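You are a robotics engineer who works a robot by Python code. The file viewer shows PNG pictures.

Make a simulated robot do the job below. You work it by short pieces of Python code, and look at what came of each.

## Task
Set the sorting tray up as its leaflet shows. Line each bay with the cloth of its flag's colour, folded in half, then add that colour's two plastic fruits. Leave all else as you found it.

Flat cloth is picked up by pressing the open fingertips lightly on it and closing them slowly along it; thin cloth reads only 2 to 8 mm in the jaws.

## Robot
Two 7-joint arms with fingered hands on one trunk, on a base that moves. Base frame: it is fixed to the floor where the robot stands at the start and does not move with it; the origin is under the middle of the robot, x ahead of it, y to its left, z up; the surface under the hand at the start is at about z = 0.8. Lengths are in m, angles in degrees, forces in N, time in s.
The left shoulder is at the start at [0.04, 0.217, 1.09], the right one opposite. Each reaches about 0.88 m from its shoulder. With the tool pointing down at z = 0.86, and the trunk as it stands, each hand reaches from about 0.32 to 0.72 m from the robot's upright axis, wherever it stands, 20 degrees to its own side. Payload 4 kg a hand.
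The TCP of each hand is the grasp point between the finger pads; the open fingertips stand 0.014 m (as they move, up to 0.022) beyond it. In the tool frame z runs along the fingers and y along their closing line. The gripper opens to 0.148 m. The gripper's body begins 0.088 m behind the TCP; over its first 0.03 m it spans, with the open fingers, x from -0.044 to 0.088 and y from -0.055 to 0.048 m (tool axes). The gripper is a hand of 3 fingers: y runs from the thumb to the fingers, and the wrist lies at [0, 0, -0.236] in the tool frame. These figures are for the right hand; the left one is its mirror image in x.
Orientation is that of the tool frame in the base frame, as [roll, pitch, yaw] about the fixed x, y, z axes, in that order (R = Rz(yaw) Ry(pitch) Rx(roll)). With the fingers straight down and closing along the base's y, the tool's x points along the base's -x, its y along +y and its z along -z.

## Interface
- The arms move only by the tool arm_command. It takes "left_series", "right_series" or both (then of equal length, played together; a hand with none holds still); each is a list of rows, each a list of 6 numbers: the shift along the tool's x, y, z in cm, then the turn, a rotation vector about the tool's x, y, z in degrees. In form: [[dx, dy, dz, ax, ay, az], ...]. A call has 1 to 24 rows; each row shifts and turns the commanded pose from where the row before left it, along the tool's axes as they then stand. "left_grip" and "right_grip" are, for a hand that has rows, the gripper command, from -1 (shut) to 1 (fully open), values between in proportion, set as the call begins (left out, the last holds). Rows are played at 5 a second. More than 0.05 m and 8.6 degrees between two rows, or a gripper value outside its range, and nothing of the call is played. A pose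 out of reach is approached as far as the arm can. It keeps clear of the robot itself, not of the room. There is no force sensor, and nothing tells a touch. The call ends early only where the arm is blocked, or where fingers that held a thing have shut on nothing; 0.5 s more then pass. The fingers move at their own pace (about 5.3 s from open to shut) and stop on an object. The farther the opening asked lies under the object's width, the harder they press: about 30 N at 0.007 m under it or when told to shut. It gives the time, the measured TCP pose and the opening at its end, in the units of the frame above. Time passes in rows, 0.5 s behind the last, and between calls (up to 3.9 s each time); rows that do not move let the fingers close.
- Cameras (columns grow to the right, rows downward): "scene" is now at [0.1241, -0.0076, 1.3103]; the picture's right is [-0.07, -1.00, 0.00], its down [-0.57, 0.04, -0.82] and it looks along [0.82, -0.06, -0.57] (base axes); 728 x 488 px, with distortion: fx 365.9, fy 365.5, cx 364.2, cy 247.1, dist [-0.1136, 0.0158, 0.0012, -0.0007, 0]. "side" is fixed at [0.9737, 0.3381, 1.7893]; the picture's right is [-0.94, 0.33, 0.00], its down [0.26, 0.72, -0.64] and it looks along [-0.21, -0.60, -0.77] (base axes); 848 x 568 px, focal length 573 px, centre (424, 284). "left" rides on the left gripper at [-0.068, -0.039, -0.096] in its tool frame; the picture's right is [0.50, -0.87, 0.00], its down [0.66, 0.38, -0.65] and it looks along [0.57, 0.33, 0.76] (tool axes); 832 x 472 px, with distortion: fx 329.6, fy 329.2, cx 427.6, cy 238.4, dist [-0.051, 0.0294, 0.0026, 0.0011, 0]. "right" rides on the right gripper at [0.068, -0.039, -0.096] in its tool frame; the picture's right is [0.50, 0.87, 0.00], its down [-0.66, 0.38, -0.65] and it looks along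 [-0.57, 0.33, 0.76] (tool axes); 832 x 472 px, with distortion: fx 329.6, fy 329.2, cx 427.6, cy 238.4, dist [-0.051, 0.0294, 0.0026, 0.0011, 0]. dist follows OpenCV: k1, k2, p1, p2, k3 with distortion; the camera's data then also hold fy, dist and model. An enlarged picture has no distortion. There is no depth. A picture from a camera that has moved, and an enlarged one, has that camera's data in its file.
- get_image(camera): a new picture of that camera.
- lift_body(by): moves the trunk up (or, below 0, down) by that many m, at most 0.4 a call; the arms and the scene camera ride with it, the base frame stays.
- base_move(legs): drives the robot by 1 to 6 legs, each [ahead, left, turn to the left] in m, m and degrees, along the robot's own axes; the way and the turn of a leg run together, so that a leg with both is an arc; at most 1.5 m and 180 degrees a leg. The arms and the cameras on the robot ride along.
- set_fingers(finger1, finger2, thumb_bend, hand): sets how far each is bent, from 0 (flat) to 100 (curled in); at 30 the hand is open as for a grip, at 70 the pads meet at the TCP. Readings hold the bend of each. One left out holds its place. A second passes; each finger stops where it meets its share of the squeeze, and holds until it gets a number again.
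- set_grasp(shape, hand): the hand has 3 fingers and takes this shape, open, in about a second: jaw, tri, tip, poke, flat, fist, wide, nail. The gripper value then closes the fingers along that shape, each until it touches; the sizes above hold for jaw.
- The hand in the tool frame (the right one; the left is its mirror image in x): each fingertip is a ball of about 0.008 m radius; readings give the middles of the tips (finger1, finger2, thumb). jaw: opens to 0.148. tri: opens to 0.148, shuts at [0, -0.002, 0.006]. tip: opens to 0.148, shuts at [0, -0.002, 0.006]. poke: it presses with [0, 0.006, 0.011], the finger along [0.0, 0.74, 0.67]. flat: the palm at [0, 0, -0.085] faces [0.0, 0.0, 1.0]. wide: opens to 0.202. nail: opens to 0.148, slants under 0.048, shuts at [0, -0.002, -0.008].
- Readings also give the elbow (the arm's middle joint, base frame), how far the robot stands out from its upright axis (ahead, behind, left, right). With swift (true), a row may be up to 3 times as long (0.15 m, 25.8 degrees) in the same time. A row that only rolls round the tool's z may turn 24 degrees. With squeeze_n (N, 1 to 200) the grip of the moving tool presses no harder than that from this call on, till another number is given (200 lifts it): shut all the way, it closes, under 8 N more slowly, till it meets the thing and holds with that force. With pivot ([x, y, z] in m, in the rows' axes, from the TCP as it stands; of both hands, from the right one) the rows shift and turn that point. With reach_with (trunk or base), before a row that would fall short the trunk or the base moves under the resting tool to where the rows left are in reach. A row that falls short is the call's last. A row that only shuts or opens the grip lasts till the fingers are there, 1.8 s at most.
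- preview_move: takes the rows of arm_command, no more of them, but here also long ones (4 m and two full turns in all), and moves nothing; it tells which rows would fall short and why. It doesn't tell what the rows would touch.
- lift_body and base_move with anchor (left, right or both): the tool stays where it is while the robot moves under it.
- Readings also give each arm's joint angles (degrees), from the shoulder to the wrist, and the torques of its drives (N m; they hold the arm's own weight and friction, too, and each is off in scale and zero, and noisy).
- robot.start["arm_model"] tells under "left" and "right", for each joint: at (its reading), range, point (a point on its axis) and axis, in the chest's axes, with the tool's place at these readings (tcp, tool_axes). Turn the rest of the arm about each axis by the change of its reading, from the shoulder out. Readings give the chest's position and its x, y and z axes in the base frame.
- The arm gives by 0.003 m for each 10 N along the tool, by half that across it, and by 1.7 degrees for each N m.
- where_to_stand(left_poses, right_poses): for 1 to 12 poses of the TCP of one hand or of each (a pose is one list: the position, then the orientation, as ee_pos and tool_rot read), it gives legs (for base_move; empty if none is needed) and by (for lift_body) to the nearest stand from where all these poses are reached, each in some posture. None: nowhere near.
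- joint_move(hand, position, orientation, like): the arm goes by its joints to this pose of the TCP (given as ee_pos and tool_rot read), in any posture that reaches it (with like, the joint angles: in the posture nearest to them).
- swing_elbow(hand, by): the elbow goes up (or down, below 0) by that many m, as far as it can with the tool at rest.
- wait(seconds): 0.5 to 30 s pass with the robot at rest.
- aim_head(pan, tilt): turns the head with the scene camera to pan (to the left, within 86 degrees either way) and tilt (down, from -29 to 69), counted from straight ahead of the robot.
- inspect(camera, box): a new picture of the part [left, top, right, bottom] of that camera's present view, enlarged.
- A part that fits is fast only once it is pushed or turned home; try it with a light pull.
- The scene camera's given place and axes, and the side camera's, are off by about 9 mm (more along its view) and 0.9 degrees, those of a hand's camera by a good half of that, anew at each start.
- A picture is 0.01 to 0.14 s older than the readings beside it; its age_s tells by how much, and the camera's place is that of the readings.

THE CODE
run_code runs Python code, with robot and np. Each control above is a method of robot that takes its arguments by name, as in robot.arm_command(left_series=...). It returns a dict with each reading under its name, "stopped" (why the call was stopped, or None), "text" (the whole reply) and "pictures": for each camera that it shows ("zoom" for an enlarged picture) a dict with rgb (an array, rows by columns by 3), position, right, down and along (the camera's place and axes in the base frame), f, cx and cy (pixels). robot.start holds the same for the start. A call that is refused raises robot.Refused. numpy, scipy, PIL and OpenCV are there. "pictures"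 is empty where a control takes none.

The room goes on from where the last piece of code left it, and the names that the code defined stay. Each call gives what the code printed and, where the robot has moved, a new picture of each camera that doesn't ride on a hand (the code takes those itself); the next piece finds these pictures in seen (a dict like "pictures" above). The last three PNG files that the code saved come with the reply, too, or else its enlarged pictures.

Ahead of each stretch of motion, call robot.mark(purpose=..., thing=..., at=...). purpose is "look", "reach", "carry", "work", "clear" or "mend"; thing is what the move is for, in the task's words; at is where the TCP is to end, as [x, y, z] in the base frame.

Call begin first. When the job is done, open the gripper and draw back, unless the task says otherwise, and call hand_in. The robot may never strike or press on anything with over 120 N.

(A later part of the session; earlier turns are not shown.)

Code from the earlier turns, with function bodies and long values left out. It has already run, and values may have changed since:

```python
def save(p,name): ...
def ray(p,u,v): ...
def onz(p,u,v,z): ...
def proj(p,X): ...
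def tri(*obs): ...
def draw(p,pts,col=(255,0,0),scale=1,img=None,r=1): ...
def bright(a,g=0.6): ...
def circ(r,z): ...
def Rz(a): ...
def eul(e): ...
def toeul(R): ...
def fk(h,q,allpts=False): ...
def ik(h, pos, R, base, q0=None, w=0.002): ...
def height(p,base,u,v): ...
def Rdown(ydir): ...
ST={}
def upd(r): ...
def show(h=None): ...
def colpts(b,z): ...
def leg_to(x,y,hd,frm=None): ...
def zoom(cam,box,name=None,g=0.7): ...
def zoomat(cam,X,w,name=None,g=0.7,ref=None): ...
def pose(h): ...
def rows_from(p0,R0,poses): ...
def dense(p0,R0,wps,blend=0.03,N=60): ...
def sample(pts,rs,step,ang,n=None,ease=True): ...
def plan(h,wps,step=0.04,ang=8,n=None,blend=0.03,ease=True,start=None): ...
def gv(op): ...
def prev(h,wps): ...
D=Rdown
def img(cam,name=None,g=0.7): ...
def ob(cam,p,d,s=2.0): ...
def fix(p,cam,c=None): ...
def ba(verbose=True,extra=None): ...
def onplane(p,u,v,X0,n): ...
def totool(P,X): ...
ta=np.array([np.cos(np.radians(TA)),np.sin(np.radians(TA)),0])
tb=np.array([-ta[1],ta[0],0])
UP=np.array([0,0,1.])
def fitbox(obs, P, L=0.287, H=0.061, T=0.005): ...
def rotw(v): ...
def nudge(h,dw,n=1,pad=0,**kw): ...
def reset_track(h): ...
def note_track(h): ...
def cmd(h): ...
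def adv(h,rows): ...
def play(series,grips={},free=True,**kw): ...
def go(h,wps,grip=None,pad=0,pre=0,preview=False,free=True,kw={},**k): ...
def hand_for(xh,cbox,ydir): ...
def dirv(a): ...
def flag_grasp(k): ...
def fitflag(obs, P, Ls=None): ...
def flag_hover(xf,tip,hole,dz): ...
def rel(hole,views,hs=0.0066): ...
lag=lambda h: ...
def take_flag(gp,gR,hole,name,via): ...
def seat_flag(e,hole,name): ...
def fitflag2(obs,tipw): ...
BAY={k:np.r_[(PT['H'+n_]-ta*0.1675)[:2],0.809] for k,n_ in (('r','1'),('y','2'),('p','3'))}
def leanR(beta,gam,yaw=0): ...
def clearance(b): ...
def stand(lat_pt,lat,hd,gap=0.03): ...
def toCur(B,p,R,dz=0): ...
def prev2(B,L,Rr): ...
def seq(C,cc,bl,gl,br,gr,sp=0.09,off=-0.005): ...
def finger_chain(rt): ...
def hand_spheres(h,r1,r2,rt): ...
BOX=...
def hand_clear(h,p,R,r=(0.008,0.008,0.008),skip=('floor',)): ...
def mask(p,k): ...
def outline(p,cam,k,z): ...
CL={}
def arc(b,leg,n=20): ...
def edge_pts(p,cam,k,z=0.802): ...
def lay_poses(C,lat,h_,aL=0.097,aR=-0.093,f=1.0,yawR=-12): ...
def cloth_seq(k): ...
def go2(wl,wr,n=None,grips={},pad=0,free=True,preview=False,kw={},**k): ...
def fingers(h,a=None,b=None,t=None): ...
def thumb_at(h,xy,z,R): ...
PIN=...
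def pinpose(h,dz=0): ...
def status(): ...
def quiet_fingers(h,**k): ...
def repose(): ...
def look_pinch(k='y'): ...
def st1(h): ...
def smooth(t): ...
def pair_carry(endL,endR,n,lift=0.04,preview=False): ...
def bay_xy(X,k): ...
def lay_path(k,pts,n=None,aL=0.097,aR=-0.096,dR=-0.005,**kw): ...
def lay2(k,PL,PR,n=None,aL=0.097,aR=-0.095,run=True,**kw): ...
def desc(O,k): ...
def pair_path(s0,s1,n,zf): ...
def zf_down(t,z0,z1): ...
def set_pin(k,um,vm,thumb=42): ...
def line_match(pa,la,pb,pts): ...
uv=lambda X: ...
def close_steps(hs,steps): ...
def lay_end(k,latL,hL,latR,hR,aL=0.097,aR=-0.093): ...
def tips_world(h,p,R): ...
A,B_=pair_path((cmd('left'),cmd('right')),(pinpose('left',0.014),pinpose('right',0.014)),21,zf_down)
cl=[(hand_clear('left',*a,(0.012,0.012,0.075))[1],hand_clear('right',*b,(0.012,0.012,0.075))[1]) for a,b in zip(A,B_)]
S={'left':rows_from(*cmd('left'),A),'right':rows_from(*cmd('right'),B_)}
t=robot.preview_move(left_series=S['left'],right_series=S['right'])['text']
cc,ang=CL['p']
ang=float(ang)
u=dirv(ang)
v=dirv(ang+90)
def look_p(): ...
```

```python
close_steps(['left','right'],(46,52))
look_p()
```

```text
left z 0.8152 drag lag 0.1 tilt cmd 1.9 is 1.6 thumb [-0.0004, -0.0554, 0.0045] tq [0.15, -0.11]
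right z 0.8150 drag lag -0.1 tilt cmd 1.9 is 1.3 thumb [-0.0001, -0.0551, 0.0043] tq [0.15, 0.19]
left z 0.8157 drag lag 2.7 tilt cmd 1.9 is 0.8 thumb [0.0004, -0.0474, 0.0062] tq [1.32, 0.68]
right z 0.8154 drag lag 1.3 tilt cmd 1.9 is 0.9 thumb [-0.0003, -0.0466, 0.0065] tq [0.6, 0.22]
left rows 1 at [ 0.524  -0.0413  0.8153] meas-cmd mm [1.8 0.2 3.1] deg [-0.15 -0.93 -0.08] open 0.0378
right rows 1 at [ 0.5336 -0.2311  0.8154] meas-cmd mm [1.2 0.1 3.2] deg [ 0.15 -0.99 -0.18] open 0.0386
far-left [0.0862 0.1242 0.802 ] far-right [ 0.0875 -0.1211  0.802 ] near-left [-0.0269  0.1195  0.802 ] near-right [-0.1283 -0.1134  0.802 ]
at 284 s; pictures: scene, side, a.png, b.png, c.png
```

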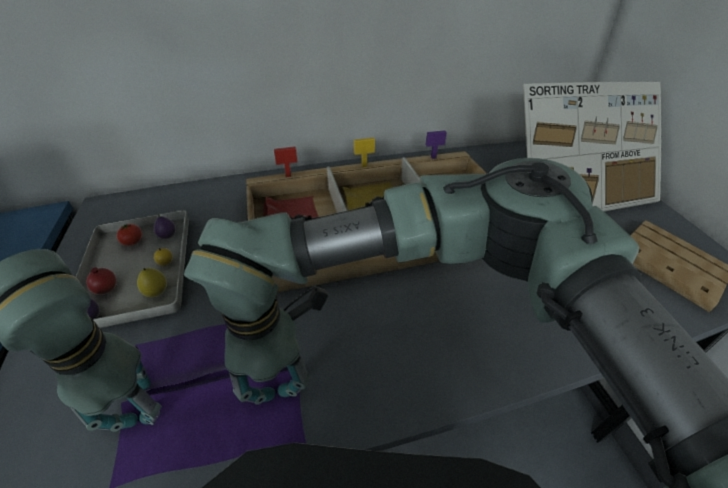

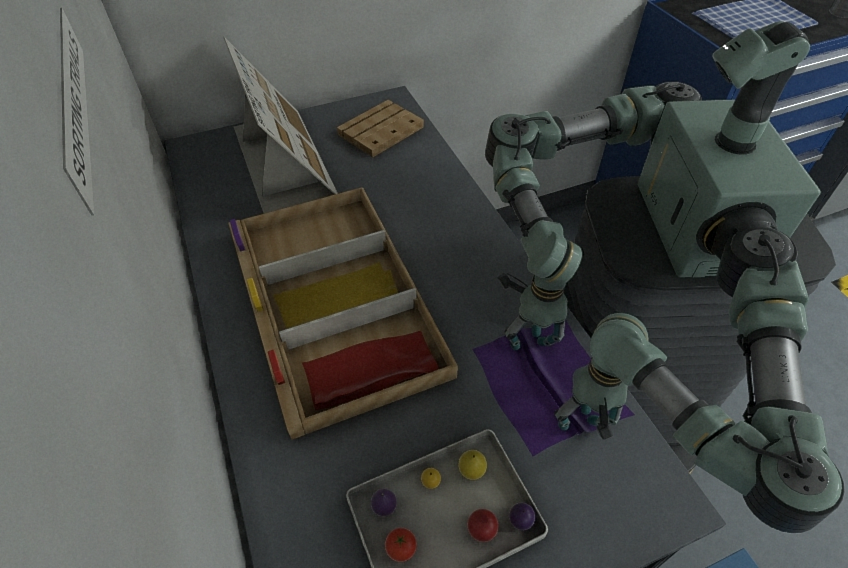

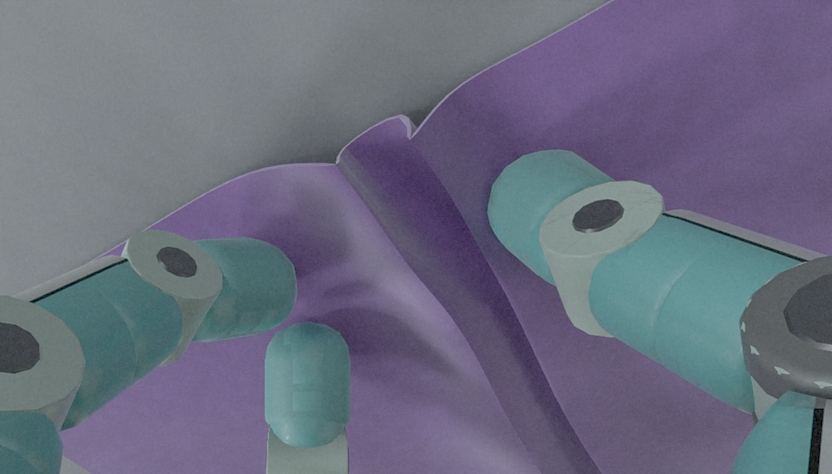

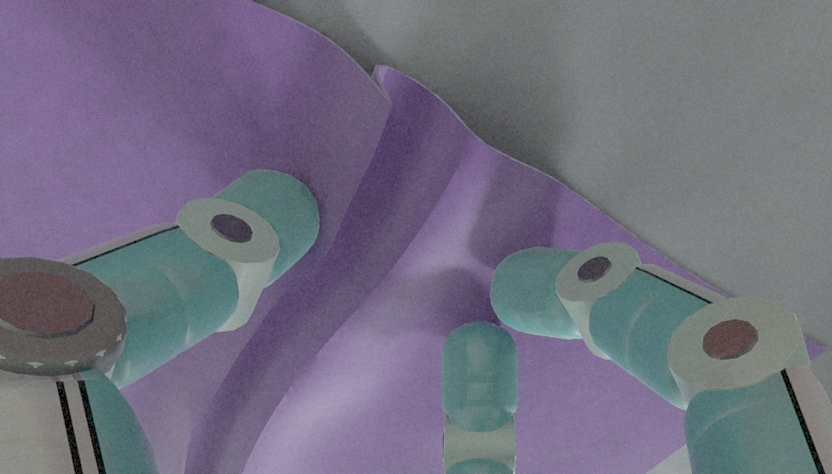

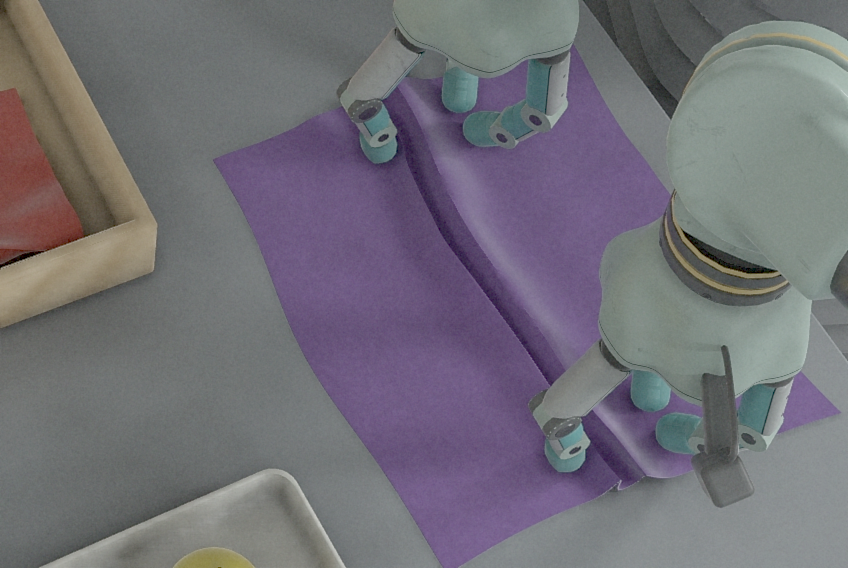

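```python
close_steps(['left','right'],(57,62))
look_p()
```

```text
left z 0.8152 drag lag 1.7 tilt cmd 1.0 is 0.2 thumb [-0.0001, -0.0384, 0.0052] tq [1.03, 0.44]
right z 0.8161 drag lag 2.1 tilt cmd 1.9 is 0.7 thumb [0.0001, -0.0397, 0.0078] tq [0.96, 0.48]
left rows 1 at [ 0.5239 -0.0413  0.8152] meas-cmd mm [1.7 0.2 3. ] deg [-0.16 -0.83 -0.08] open 0.0302
right rows 1 at [ 0.5339 -0.2308  0.8155] meas-cmd mm [1.5 0.4 3.3] deg [ 0.33 -0.48 -0.18] open 0.0318
left z 0.8163 drag lag 4.0 tilt cmd 1.0 is -0.5 thumb [-0.0008, -0.0307, 0.007] tq [1.99, 1.06]
right z 0.8160 drag lag 2.1 tilt cmd 0.4 is -0.2 thumb [-0.0001, -0.0282, 0.0075] tq [0.99, 0.45]
left rows 1 at [ 0.5249 -0.0413  0.8156] meas-cmd mm [2.7 0.2 3.4] deg [-0.05 -1.02 -0.08] open 0.0195
right rows 1 at [ 0.5326 -0.231   0.815 ] meas-cmd mm [0.2 0.2 2.8] deg [ 0.12 -0.39 -0.18] open 0.0166
far-left [0.067  0.1257 0.802 ] far-right [ 0.0662 -0.1222  0.802 ] near-left [-0.0319  0.1205  0.802 ] near-right [-0.043  -0.1295  0.802 ]
at 289 s; pictures: scene, side, a.png, b.png, c.png
```

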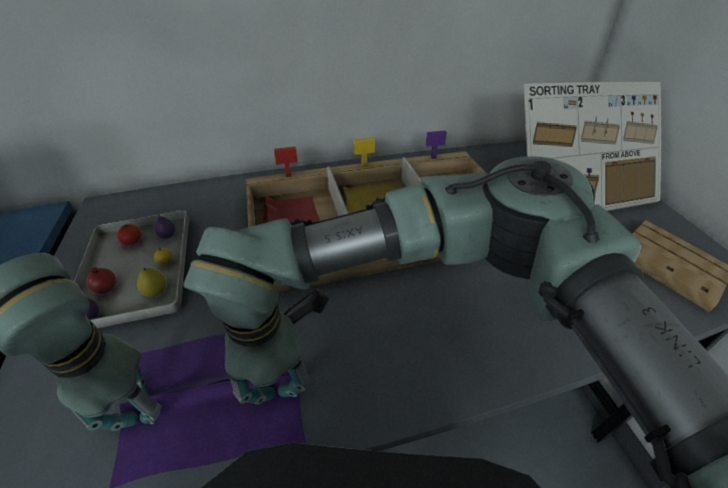

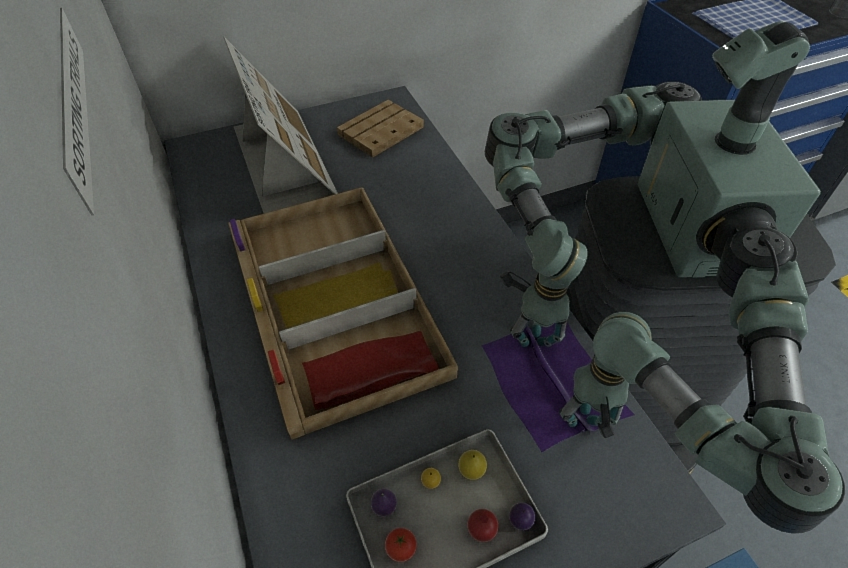

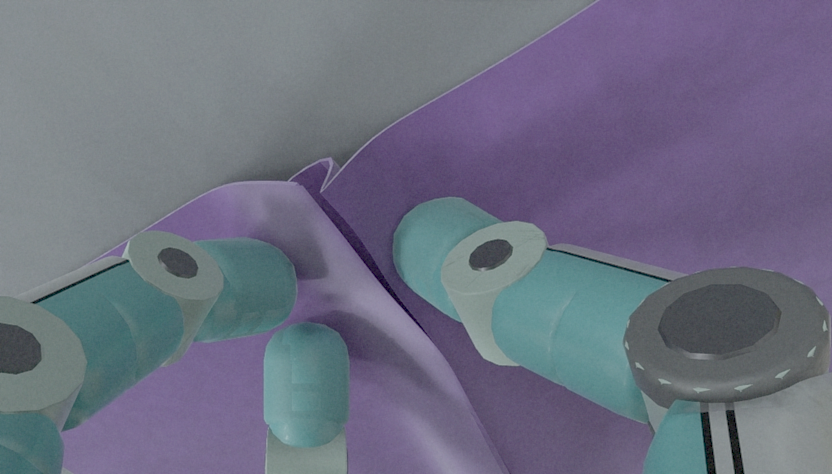

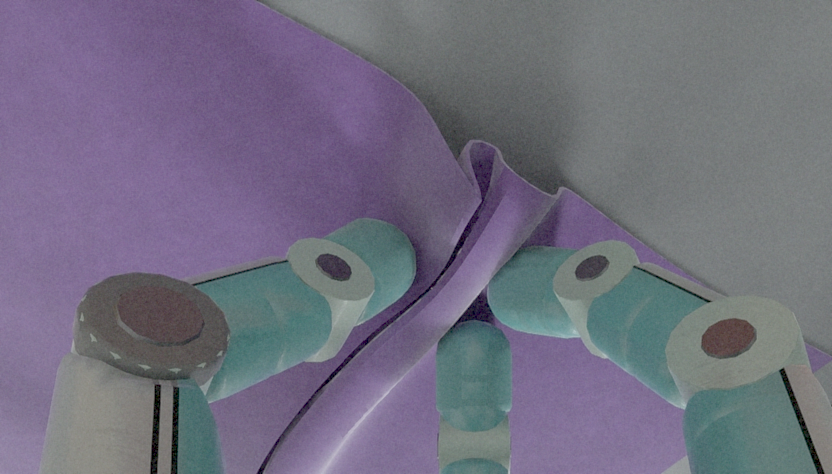

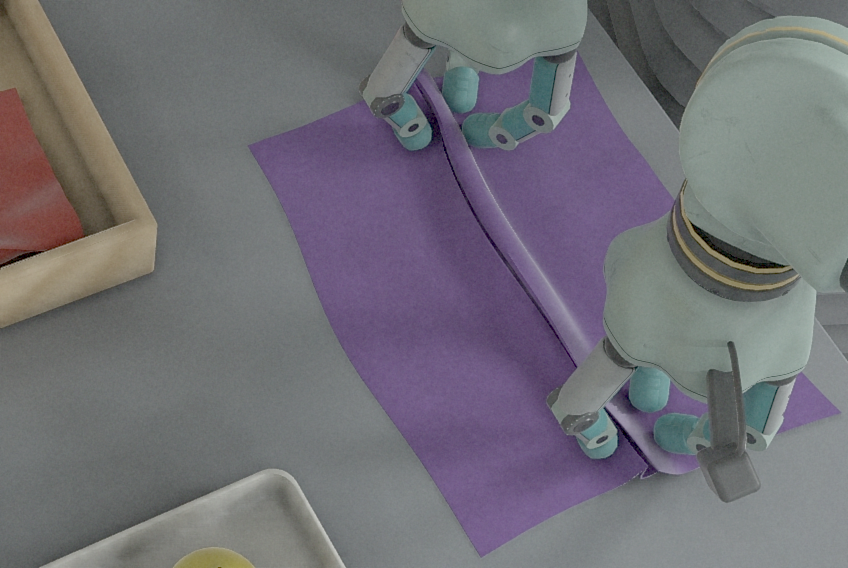

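```python
close_steps(['left','right'],(66,))
zoom('left',[360,110,540,270],'a0',g=0.5)
for h in PIN: quiet_fingers(h,thumb_bend=70);st1(h)
for h in PIN: quiet_fingers(h,thumb_bend=75);st1(h)
print(ST['left_opening'],ST['right_opening'],ST['left_fingertips'],ST['right_fingertips'])
look_p()
```

```text
left z 0.8162 drag lag 3.5 tilt cmd -0.5 is -1.6 thumb [-0.0003, -0.0205, 0.008] tq [1.66, 0.9]
right z 0.8149 drag lag 0.2 tilt cmd -1.1 is -1.2 thumb [-0.0005, -0.0159, 0.0051] tq [0.31, 0.24]
left rows 1 at [ 0.5258 -0.0414  0.8159] meas-cmd mm [3.6 0.1 3.7] deg [-0.2   0.07  0.02] open 0.0128
right rows 1 at [ 0.5319 -0.231   0.8147] meas-cmd mm [-0.5  0.2  2.5] deg [ 0.1   0.01 -0.18] open 0.0082
left z 0.8162 drag lag 4.3 tilt cmd -2.0 is -1.9 thumb [0.0, -0.0117, 0.0074] tq [1.59, 0.81]
right z 0.8162 drag lag 2.2 tilt cmd -1.1 is -1.7 thumb [-0.0002, -0.0126, 0.0068] tq [0.88, 0.45]
left z 0.8151 drag lag 3.1 tilt cmd -2.0 is -1.4 thumb [-0.0001, -0.0078, 0.0051] tq [0.94, 0.53]
right z 0.8149 drag lag 0.9 tilt cmd -1.1 is -1.4 thumb [0.0002, -0.0078, 0.0046] tq [0.58, 0.34]
0.0029 0.0027 [[-0.0093, 0.0069, 0.0058], [0.0099, 0.0065, 0.0059], [-0.0001, -0.0078, 0.0051]] [[0.0105, 0.007, 0.0051], [-0.0095, 0.0068, 0.005], [0.0002, -0.0078, 0.0046]]
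far-left [0.0433 0.1279 0.802 ] far-right [ 0.0523 -0.119   0.802 ] near-left [-0.0355  0.1131  0.802 ] near-right [-0.128  -0.1076  0.802 ]
at 295 s; pictures: scene, side, a.png, b.png, c.png
```

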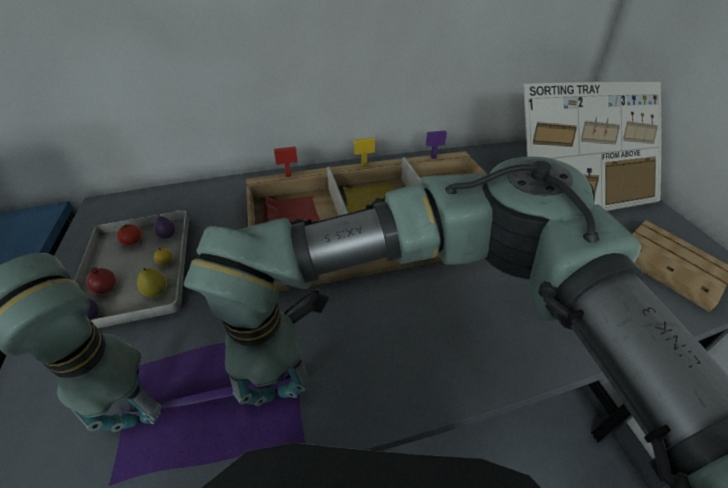

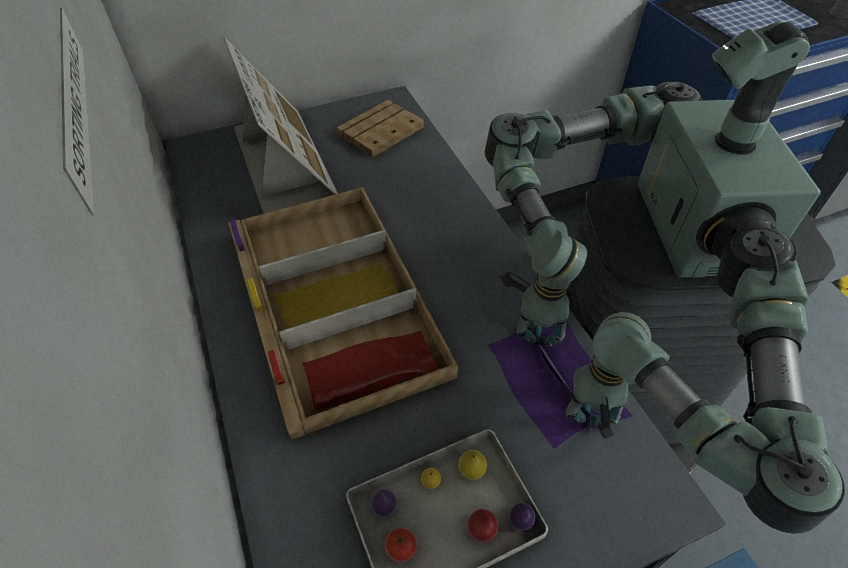

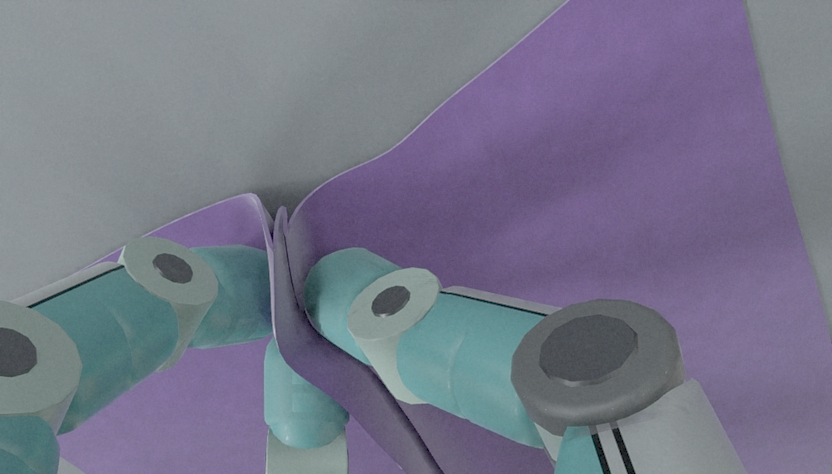

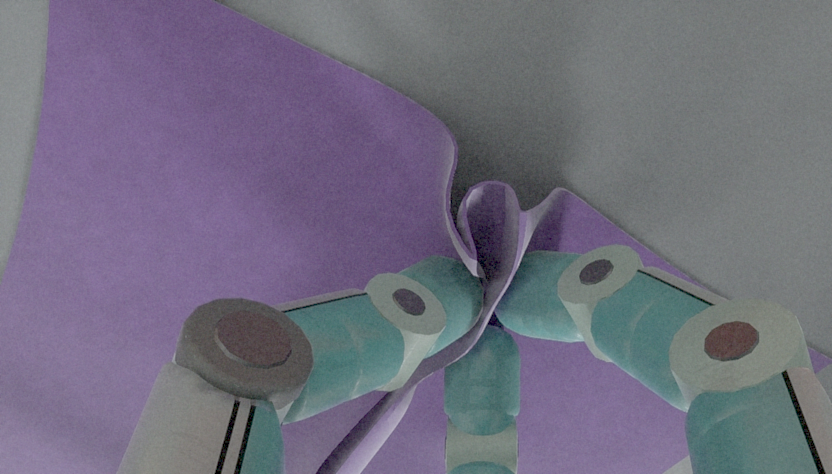

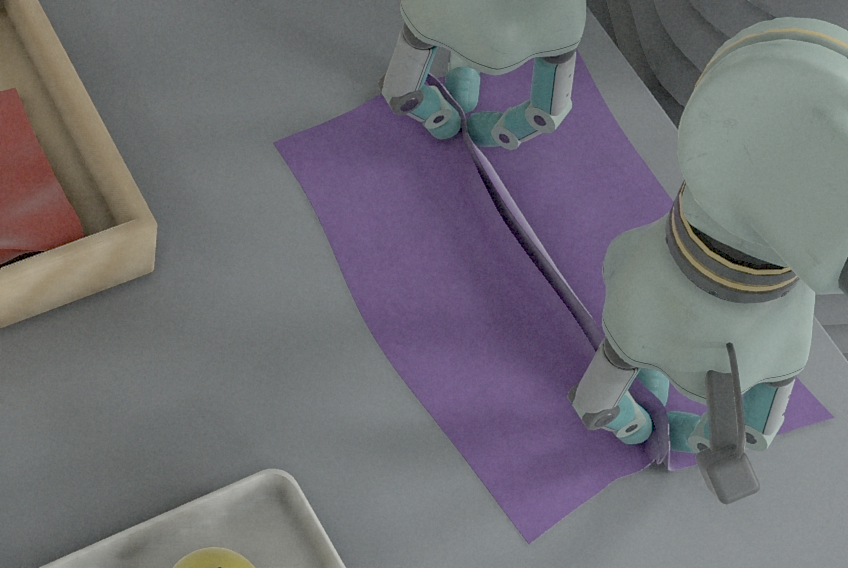

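```python
print(list(BOX), {k:v_ for k,v_ in ST.items() if 'stand' in k})
gL=cc+u*(-0.041)+v*0.0968;gR=cc+u*(-0.042)+v*(-0.0925)
Bp=stand(BAY['p'],0.05,-17);lg=leg_to(*Bp);print(Bp,lg,min(clearance(b) for b in arc(ST['robot x, y, heading'],lg)))
robot.mark(purpose='work',thing='purple cloth',at=[float(gL[0]),float(gL[1]),0.985])
go2([(gL+UP*0.85,D(180+ang)),(gL+UP*0.985,D(180+ang))],[(gR+UP*0.85,D(180+ang)),(gR+UP*0.985,D(180+ang))],n=11)
print(ST['left_opening'],ST['right_opening'])
img('left','a');img('right','b')
if min(ST['left_opening'],ST['right_opening'])>0.0008:
    robot.mark(purpose='carry',thing='purple cloth',at=[float(x) for x in BAY['p']+ta*0.09+UP*0.035])
    r=upd(robot.base_move(legs=[lg]));reset_track('left');reset_track('right')
    show();print(clearance(ST['robot x, y, heading']))
    zoomat('side',(pose('left')[0]+pose('right')[0])/2-UP*0.05,220,'c',g=0.5)
```

```text
['near', 'far', 'left', 'right', 'd1', 'd2', 'floor', 'flag0', 'flag1', 'flag2', 'rib11', 'rib1-1', 'rib-11', 'rib-1-1'] {'stands out': [0.46, 0.28, 0.64, 0.28]}
(0.1713447702477004, -0.6489099525429209, -17) [0.12845656150686277, -0.3466636873096769, 0.1999999999999993] 0.02999999999809792
left rows 11 at [ 0.5282 -0.0413  0.9848] meas-cmd mm [ 4.7  0.3 -0.2] deg [-0.14  0.79  0.02] open 0.0022
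right rows 11 at [ 0.532  -0.2307  0.9861] meas-cmd mm [-0.7  0.   1.1] deg [ 0.2   0.01 -0.08] open 0.0022
0.0022 0.0022
t 301.7
robot x, y, heading [0.1752, -0.6444, -17.0]
chest position [0.1795, -0.6433, 1.0888]
left_ee_pos [0.5514, -0.4087, 0.9845]
left_tool_rot [179.2, 0.0, -87.0]
left_opening 0.0022
left_joint angles [104.0, 74.8, -73.6, 136.2, -116.3, 137.1, 34.2]
left_elbow [0.49, -0.153, 1.128]
right_ee_pos [0.5552, -0.5986, 0.9863]
right_tool_rot [179.8, 0.0, -87.1]
right_opening 0.0022
right_joint angles [110.1, -9.8, -86.0, 90.7, -105.7, 109.7, 45.9]
right_elbow [0.494, -0.872, 1.213]
0.025914021027144993
at 302 s; pictures: scene, side, a.png, b.png, c.png
```

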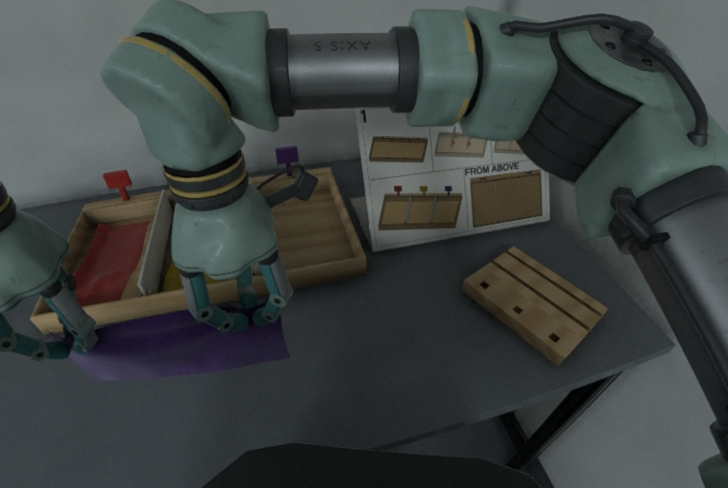

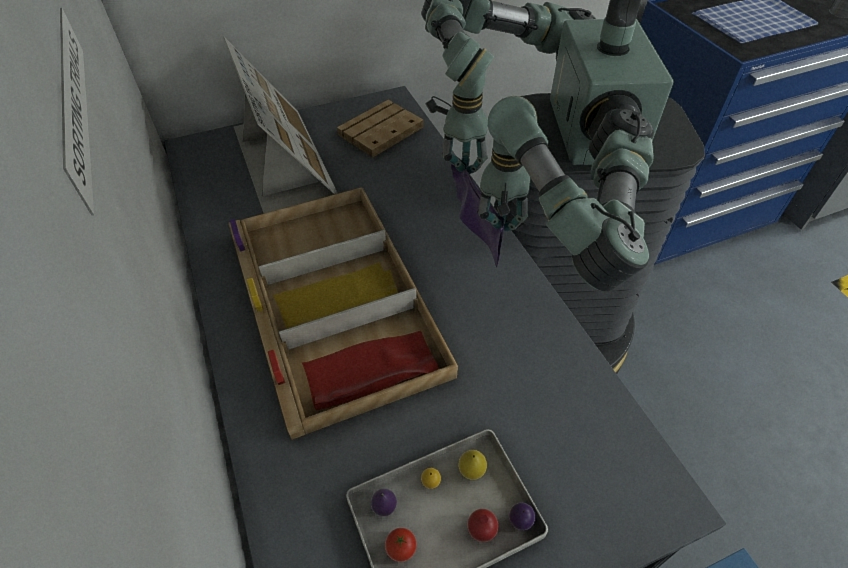

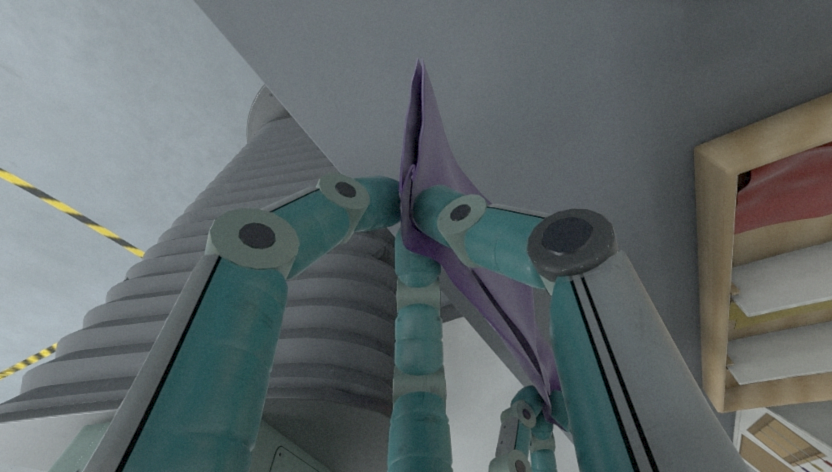

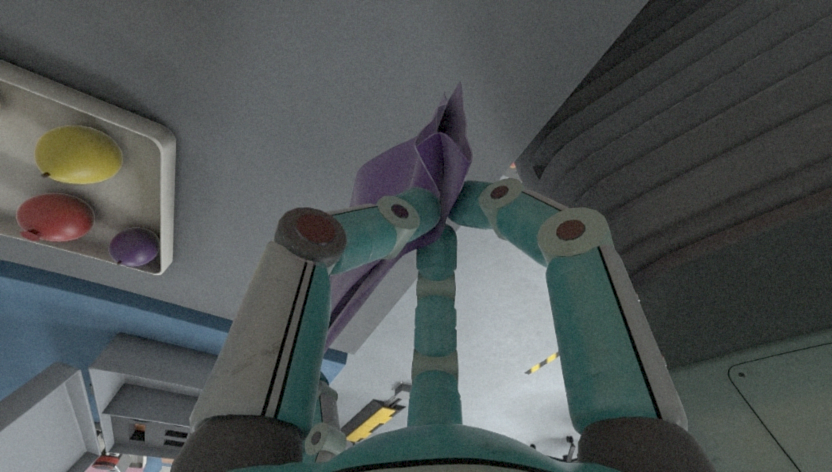

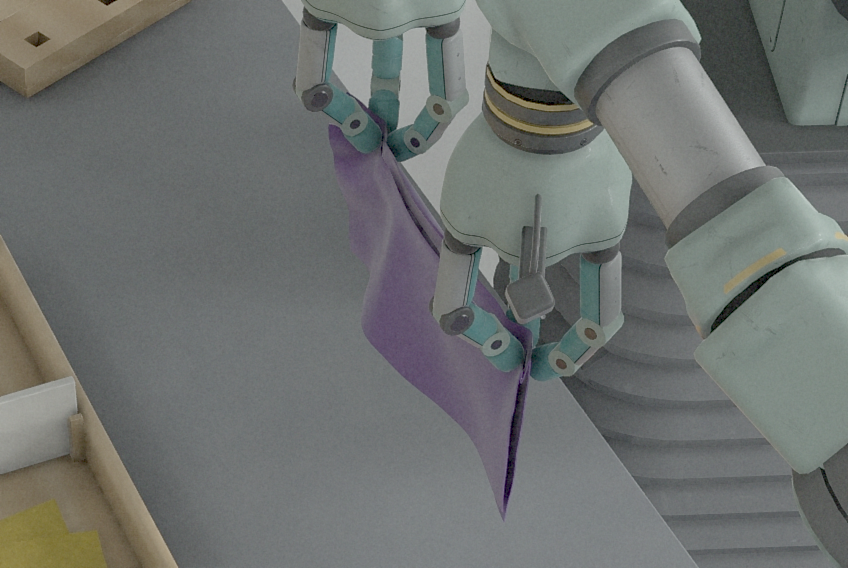

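```python
LE0,LE1=np.array([0.81,-0.80,0.80]),np.array([0.94,-0.78,1.07])
def leaf_clear(h,p,R,r=(0.012,)*3):
    S_=hand_spheres(h,*r);X=np.array(p)+S_[:,:3]@R.T
    P=np.array([LE0+(LE1-LE0)*t-tb*s for t in np.linspace(0,1,15) for s in (0,0.03,0.06,0.1,0.15)])
    return round(float((np.linalg.norm(X[:,None]-P[None],axis=2)-S_[:,3:4]).min())*1000)
eL,eR=lay_end('p',-0.03,0.172,-0.035,0.172,0.089,-0.098)
A,B_=pair_path((cmd('left'),cmd('right')),(eL,eR),10,lambda t,z0,z1:(t,z0+(z1-z0)*t))
print([leaf_clear('left',*a) for a in A],[leaf_clear('right',*b) for b in B_])
for l,h_ in ((-0.05,0.11),(-0.07,0.10)):
    a,b=lay_end('p',l,h_,l,h_,0.089,-0.098);print(leaf_clear('left',*a),leaf_clear('right',*b))
pair_carry(eL,eR,22,preview=True)
```

```text
[421, 371, 323, 275, 229, 186, 145, 109, 79, 55] [297, 279, 254, 232, 211, 190, 169, 146, 123, 99]
42 70
25 56
max step 3.019427346866131 5.841985321346995
every row is in reach
left fingertips at the last pose, as now bent (base frame): [[1.001, -0.677, 0.981], [0.985, -0.679, 0.97], [0.991, -0.691, 0.979]]
right fingertips at the last pose, as now bent (base frame): [[0.798, -0.69, 0.972], [0.817, -0.693, 0.98], [0.804, -0.705, 0.977]]
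at 302 s; pictures: scene, side
```

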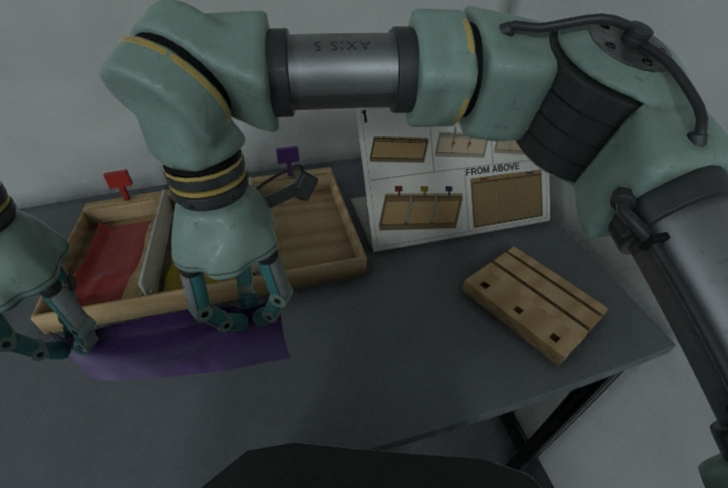

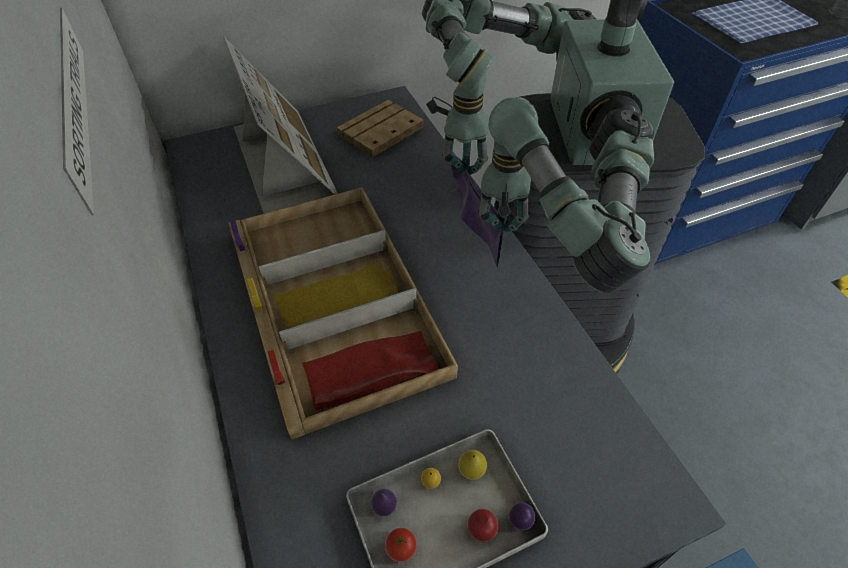

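```python
pair_carry(*lay_end('p',-0.03,0.182,-0.035,0.182,0.089,-0.098),22)
print(ST['left_opening'],ST['right_opening'])
pll=img('left','a');prr=img('right','b');ps1=zoomat('side',BAY['p']+UP*0.09,220,'c',g=0.6);ph1=img('scene')
```

```text
max step 3.019427346866131 5.841985321346995
left rows 22 at [ 0.9897 -0.6857  0.991 ] meas-cmd mm [-0. -0. -0.] deg [-0.18  0.09 -0.22] open 0.0022
right rows 22 at [ 0.8036 -0.7006  0.9912] meas-cmd mm [0.3 0.8 0.2] deg [-0.16 -0.01  0.04] open 0.0026
0.0022 0.0026
at 308 s; pictures: scene, side, a.png, b.png, c.png
```

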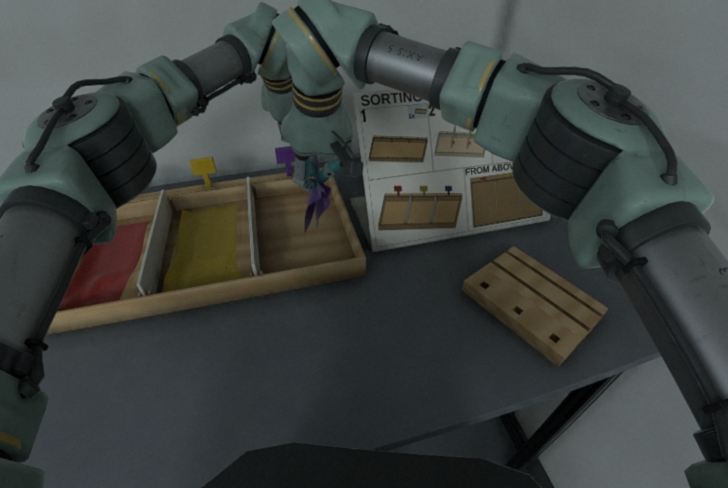

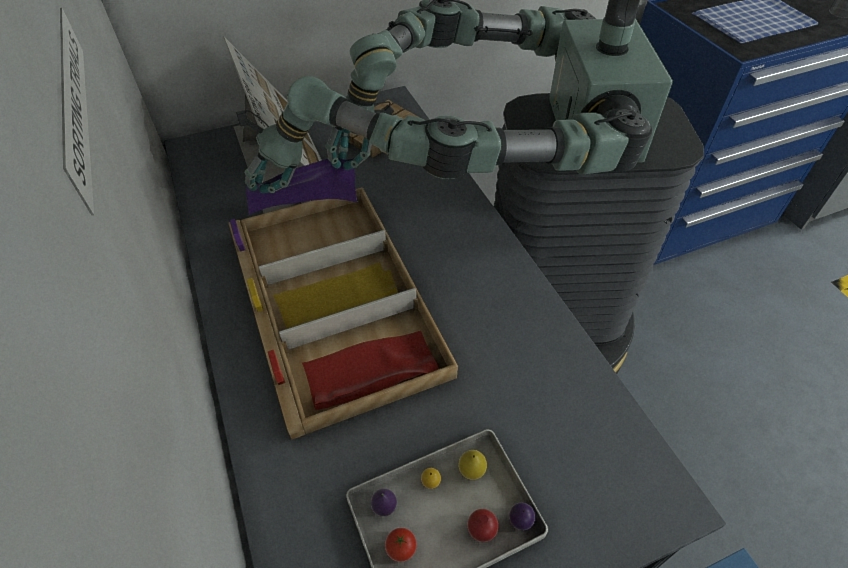

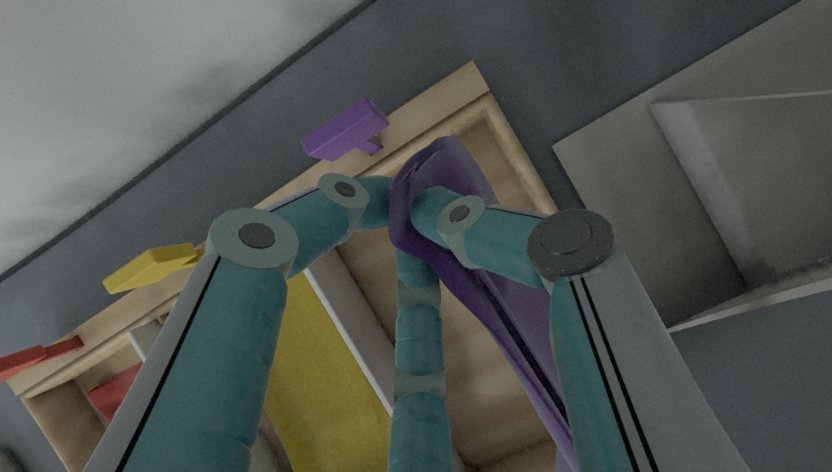

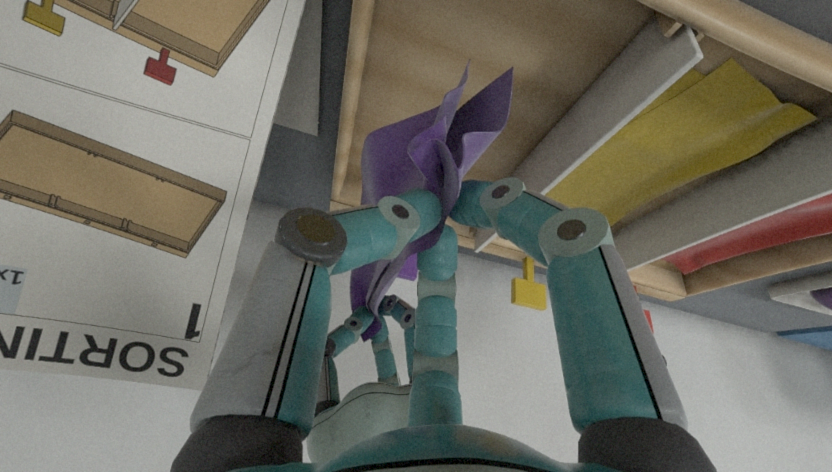

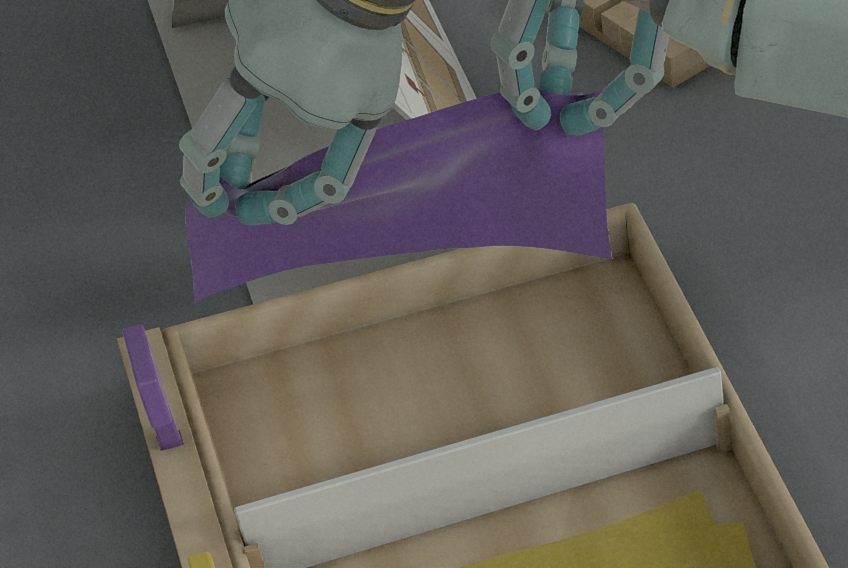

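```python
qr,qs,qh,ql=fix(prr,'right'),fix(ps1,'side'),fix(ph1,'scene'),fix(pll,'left')
for nm,obs in (('near bottom',[(qr,514,66),(qs,612,259)]),('near top',[(qr,469,60),(qh,318,227)]),('far',[(ql,457,136),(qs,195,302)])):
    X,e=tri(*obs);print(nm,bay_xy(X,'p'),e)
for z in (0.885,0.895): print('mid bulge',bay_xy(onz(qr,364,135,z),'p'))
print(bay_xy(pose('left')[0],'p'),bay_xy(pose('right')[0],'p'))
zoom('scene',[270,150,370,240],'a',g=0.5);
```

```text
near bottom [-0.11  -0.003  0.08 ] [0.0008, 0.0008]
near top [-0.105 -0.027  0.084] [0.0008, 0.0008]
far [ 0.129 -0.06   0.081] [0.0011, 0.0011]
mid bulge [-0.019 -0.073  0.076]
mid bulge [-0.03  -0.073  0.086]
[ 0.089 -0.03   0.182] [-0.098 -0.034  0.182]
at 308 s; pictures: a.png
```

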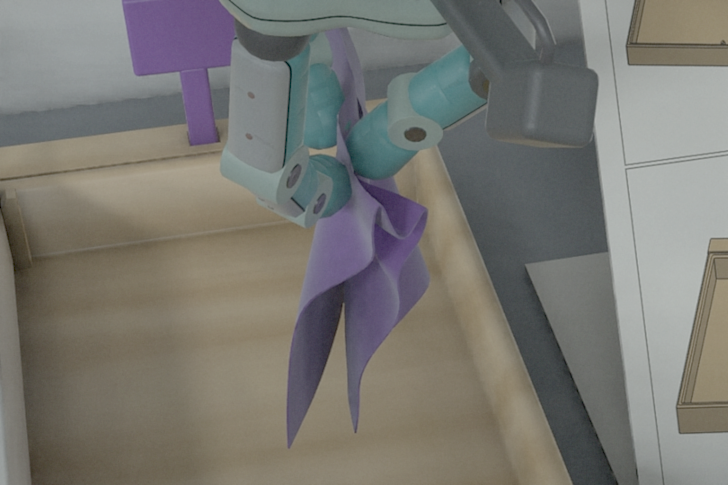

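```python
PL=[(-0.028,0.135),(-0.027,0.103),(-0.018,0.088),(-0.004,0.072)];PR=[(-0.045,0.130),(-0.077,0.104),(-0.052,0.098),(-0.025,0.084)]
print([ (leaf_clear('left',*a),leaf_clear('right',*b)) for a,b in [lay_end('p',*l,*r_,0.086,-0.096) for l,r_ in zip(PL,PR)]])
lay2('p',PL,PR,aL=0.086,aR=-0.096)
print(ST['left_opening'],ST['right_opening'])
pll=img('left','a');prr=img('right','b');ps1=zoomat('side',BAY['p']+UP*0.04,220,'c',g=0.6)
```

```text
[(60, 78), (63, 52), (75, 64), (90, 80)]
('flag2', 60, 115) ('right', 84, 113)
('flag2', 48, 83) ('right', 52, 87)
('flag2', 46, 68) ('right', 52, 81)
('flag2', 46, 52) ('near', 42, 67)
left rows 15 at [ 0.9858 -0.659   0.8809] meas-cmd mm [ 0.5  0.9 -0.1] deg [-0.25 -0.11 -0.07] open 0.0022
right rows 15 at [ 0.8052 -0.6917  0.8933] meas-cmd mm [ 0.4 -0.4  0.3] deg [-0.17 -0.11  0.04] open 0.0021
0.0022 0.0021
at 312 s; pictures: scene, side, a.png, b.png, c.png
```

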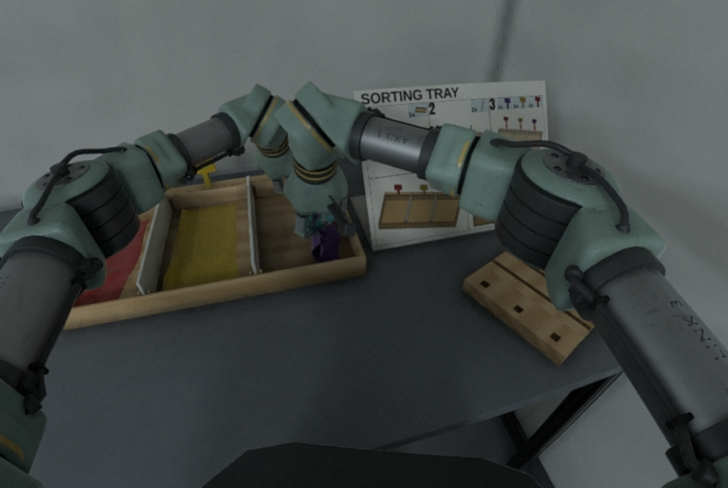

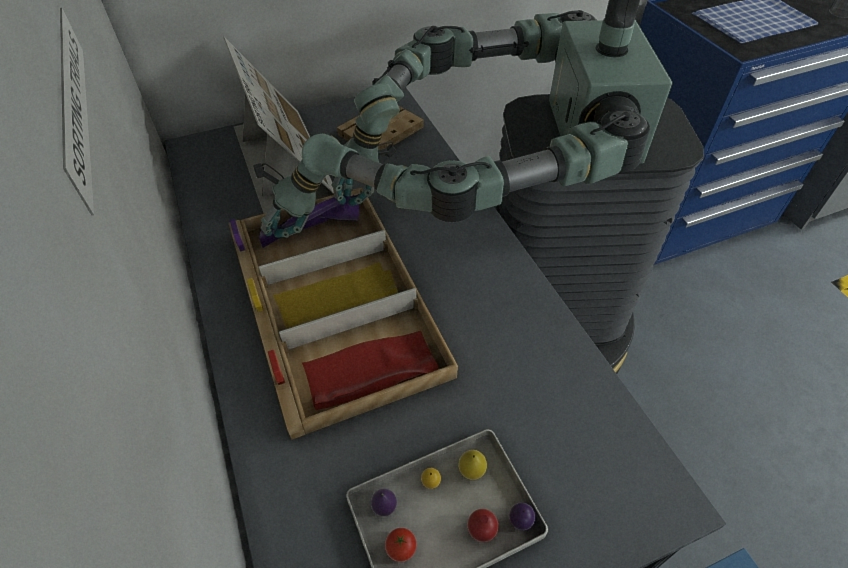

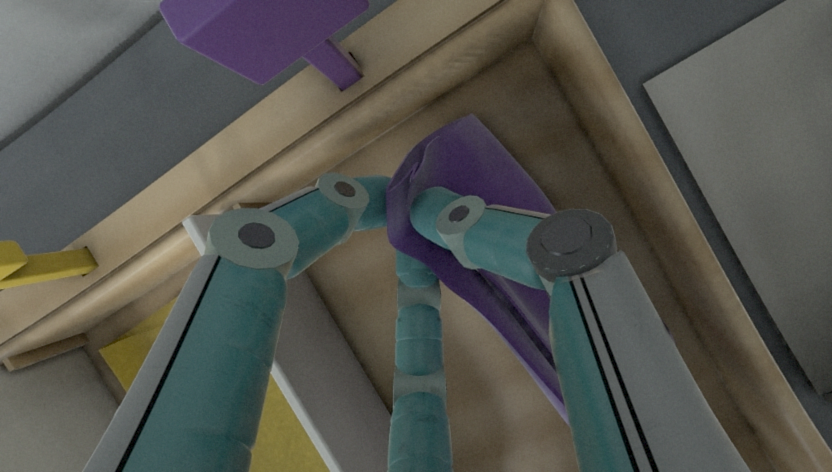

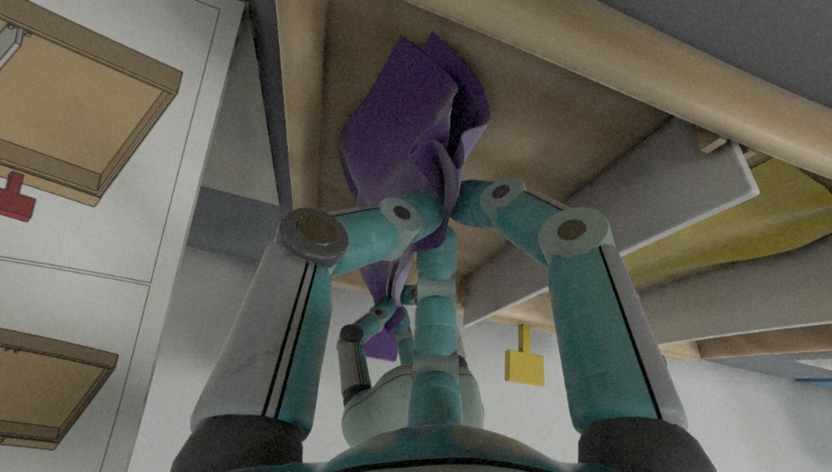

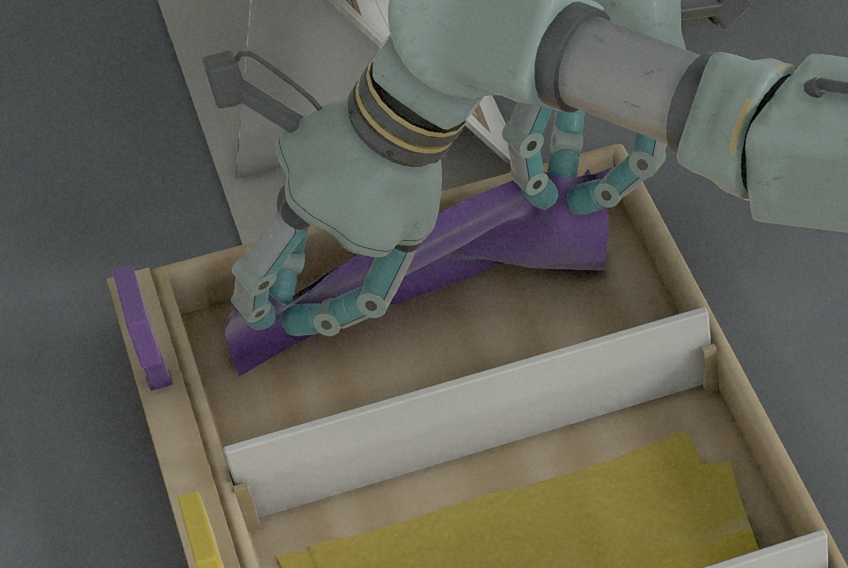

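```python
qr,qs,ql=fix(prr,'right'),fix(ps1,'side'),fix(pll,'left')
print('far',bay_xy(onz(ql,473,113,0.812),'p'))
print('near top',bay_xy(onz(qr,402,35,0.812),'p'),'near bottom',bay_xy(onz(qr,433,32,0.811),'p'),'mid',bay_xy(onz(qr,340,140,0.812),'p'))
PL=[(0.012,0.054),(0.023,0.041),(0.029,0.034)];PR=[(0.000,0.063),(0.019,0.046),(0.030,0.036)]
for l,r_ in zip(PL,PR):
    a,b=lay_end('p',*l,*r_,0.090,-0.094);print(hand_clear('left',*a,(0.012,)*3),hand_clear('right',*b,(0.012,)*3),hand_clear('left',*a,(0.023,0.023,0.014)),hand_clear('right',*b,(0.019,0.023,0.014)))
```

```text
far [ 0.125 -0.045  0.003]
near top [-0.114 -0.054  0.003] near bottom [-0.12  -0.042  0.002] mid [-0.033 -0.076  0.003]
('far', 37, 34) ('near', 26, 46) ('far', 31, 28) ('near', 22, 44)
('d2', 26, 21) ('near', 15, 29) ('d2', 23, 15) ('near', 10, 27)
('d2', 19, 14) ('near', 8, 19) ('d2', 17, 8) ('near', 4, 17)
at 312 s; pictures: none, as the robot has not moved
```

```python
PL=[(0.015,0.055),(0.028,0.041),(0.035,0.034)];PR=[(0.003,0.064),(0.024,0.046),(0.036,0.036)]
lay2('p',PL,PR,aL=0.091,aR=-0.094)
print(ST['left_opening'],ST['right_opening'])
pll=img('left','a');prr=img('right','b');ps1=zoomat('side',BAY['p']+UP*0.04,220,'c',g=0.6)
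print('far',bay_xy(onz(fix(pll,'left'),590,30,0.812),'p'))
```

```text
('d2', 35, 35) ('near', 27, 47)
('d2', 21, 21) ('near', 15, 29)
('d2', 13, 14) ('near', 8, 19)
left rows 8 at [ 0.9877 -0.6201  0.8429] meas-cmd mm [-0.3  0.6 -0.1] deg [-0.25 -0.11 -0.07] open 0.0022
right rows 8 at [ 0.8038 -0.6299  0.845 ] meas-cmd mm [ 0.5  0.4 -0. ] deg [ 0.21 -0.07 -0.01] open 0.0021
0.0022 0.0021
far [ 0.125 -0.058  0.003]
at 314 s; pictures: scene, side, a.png, b.png, c.png
```

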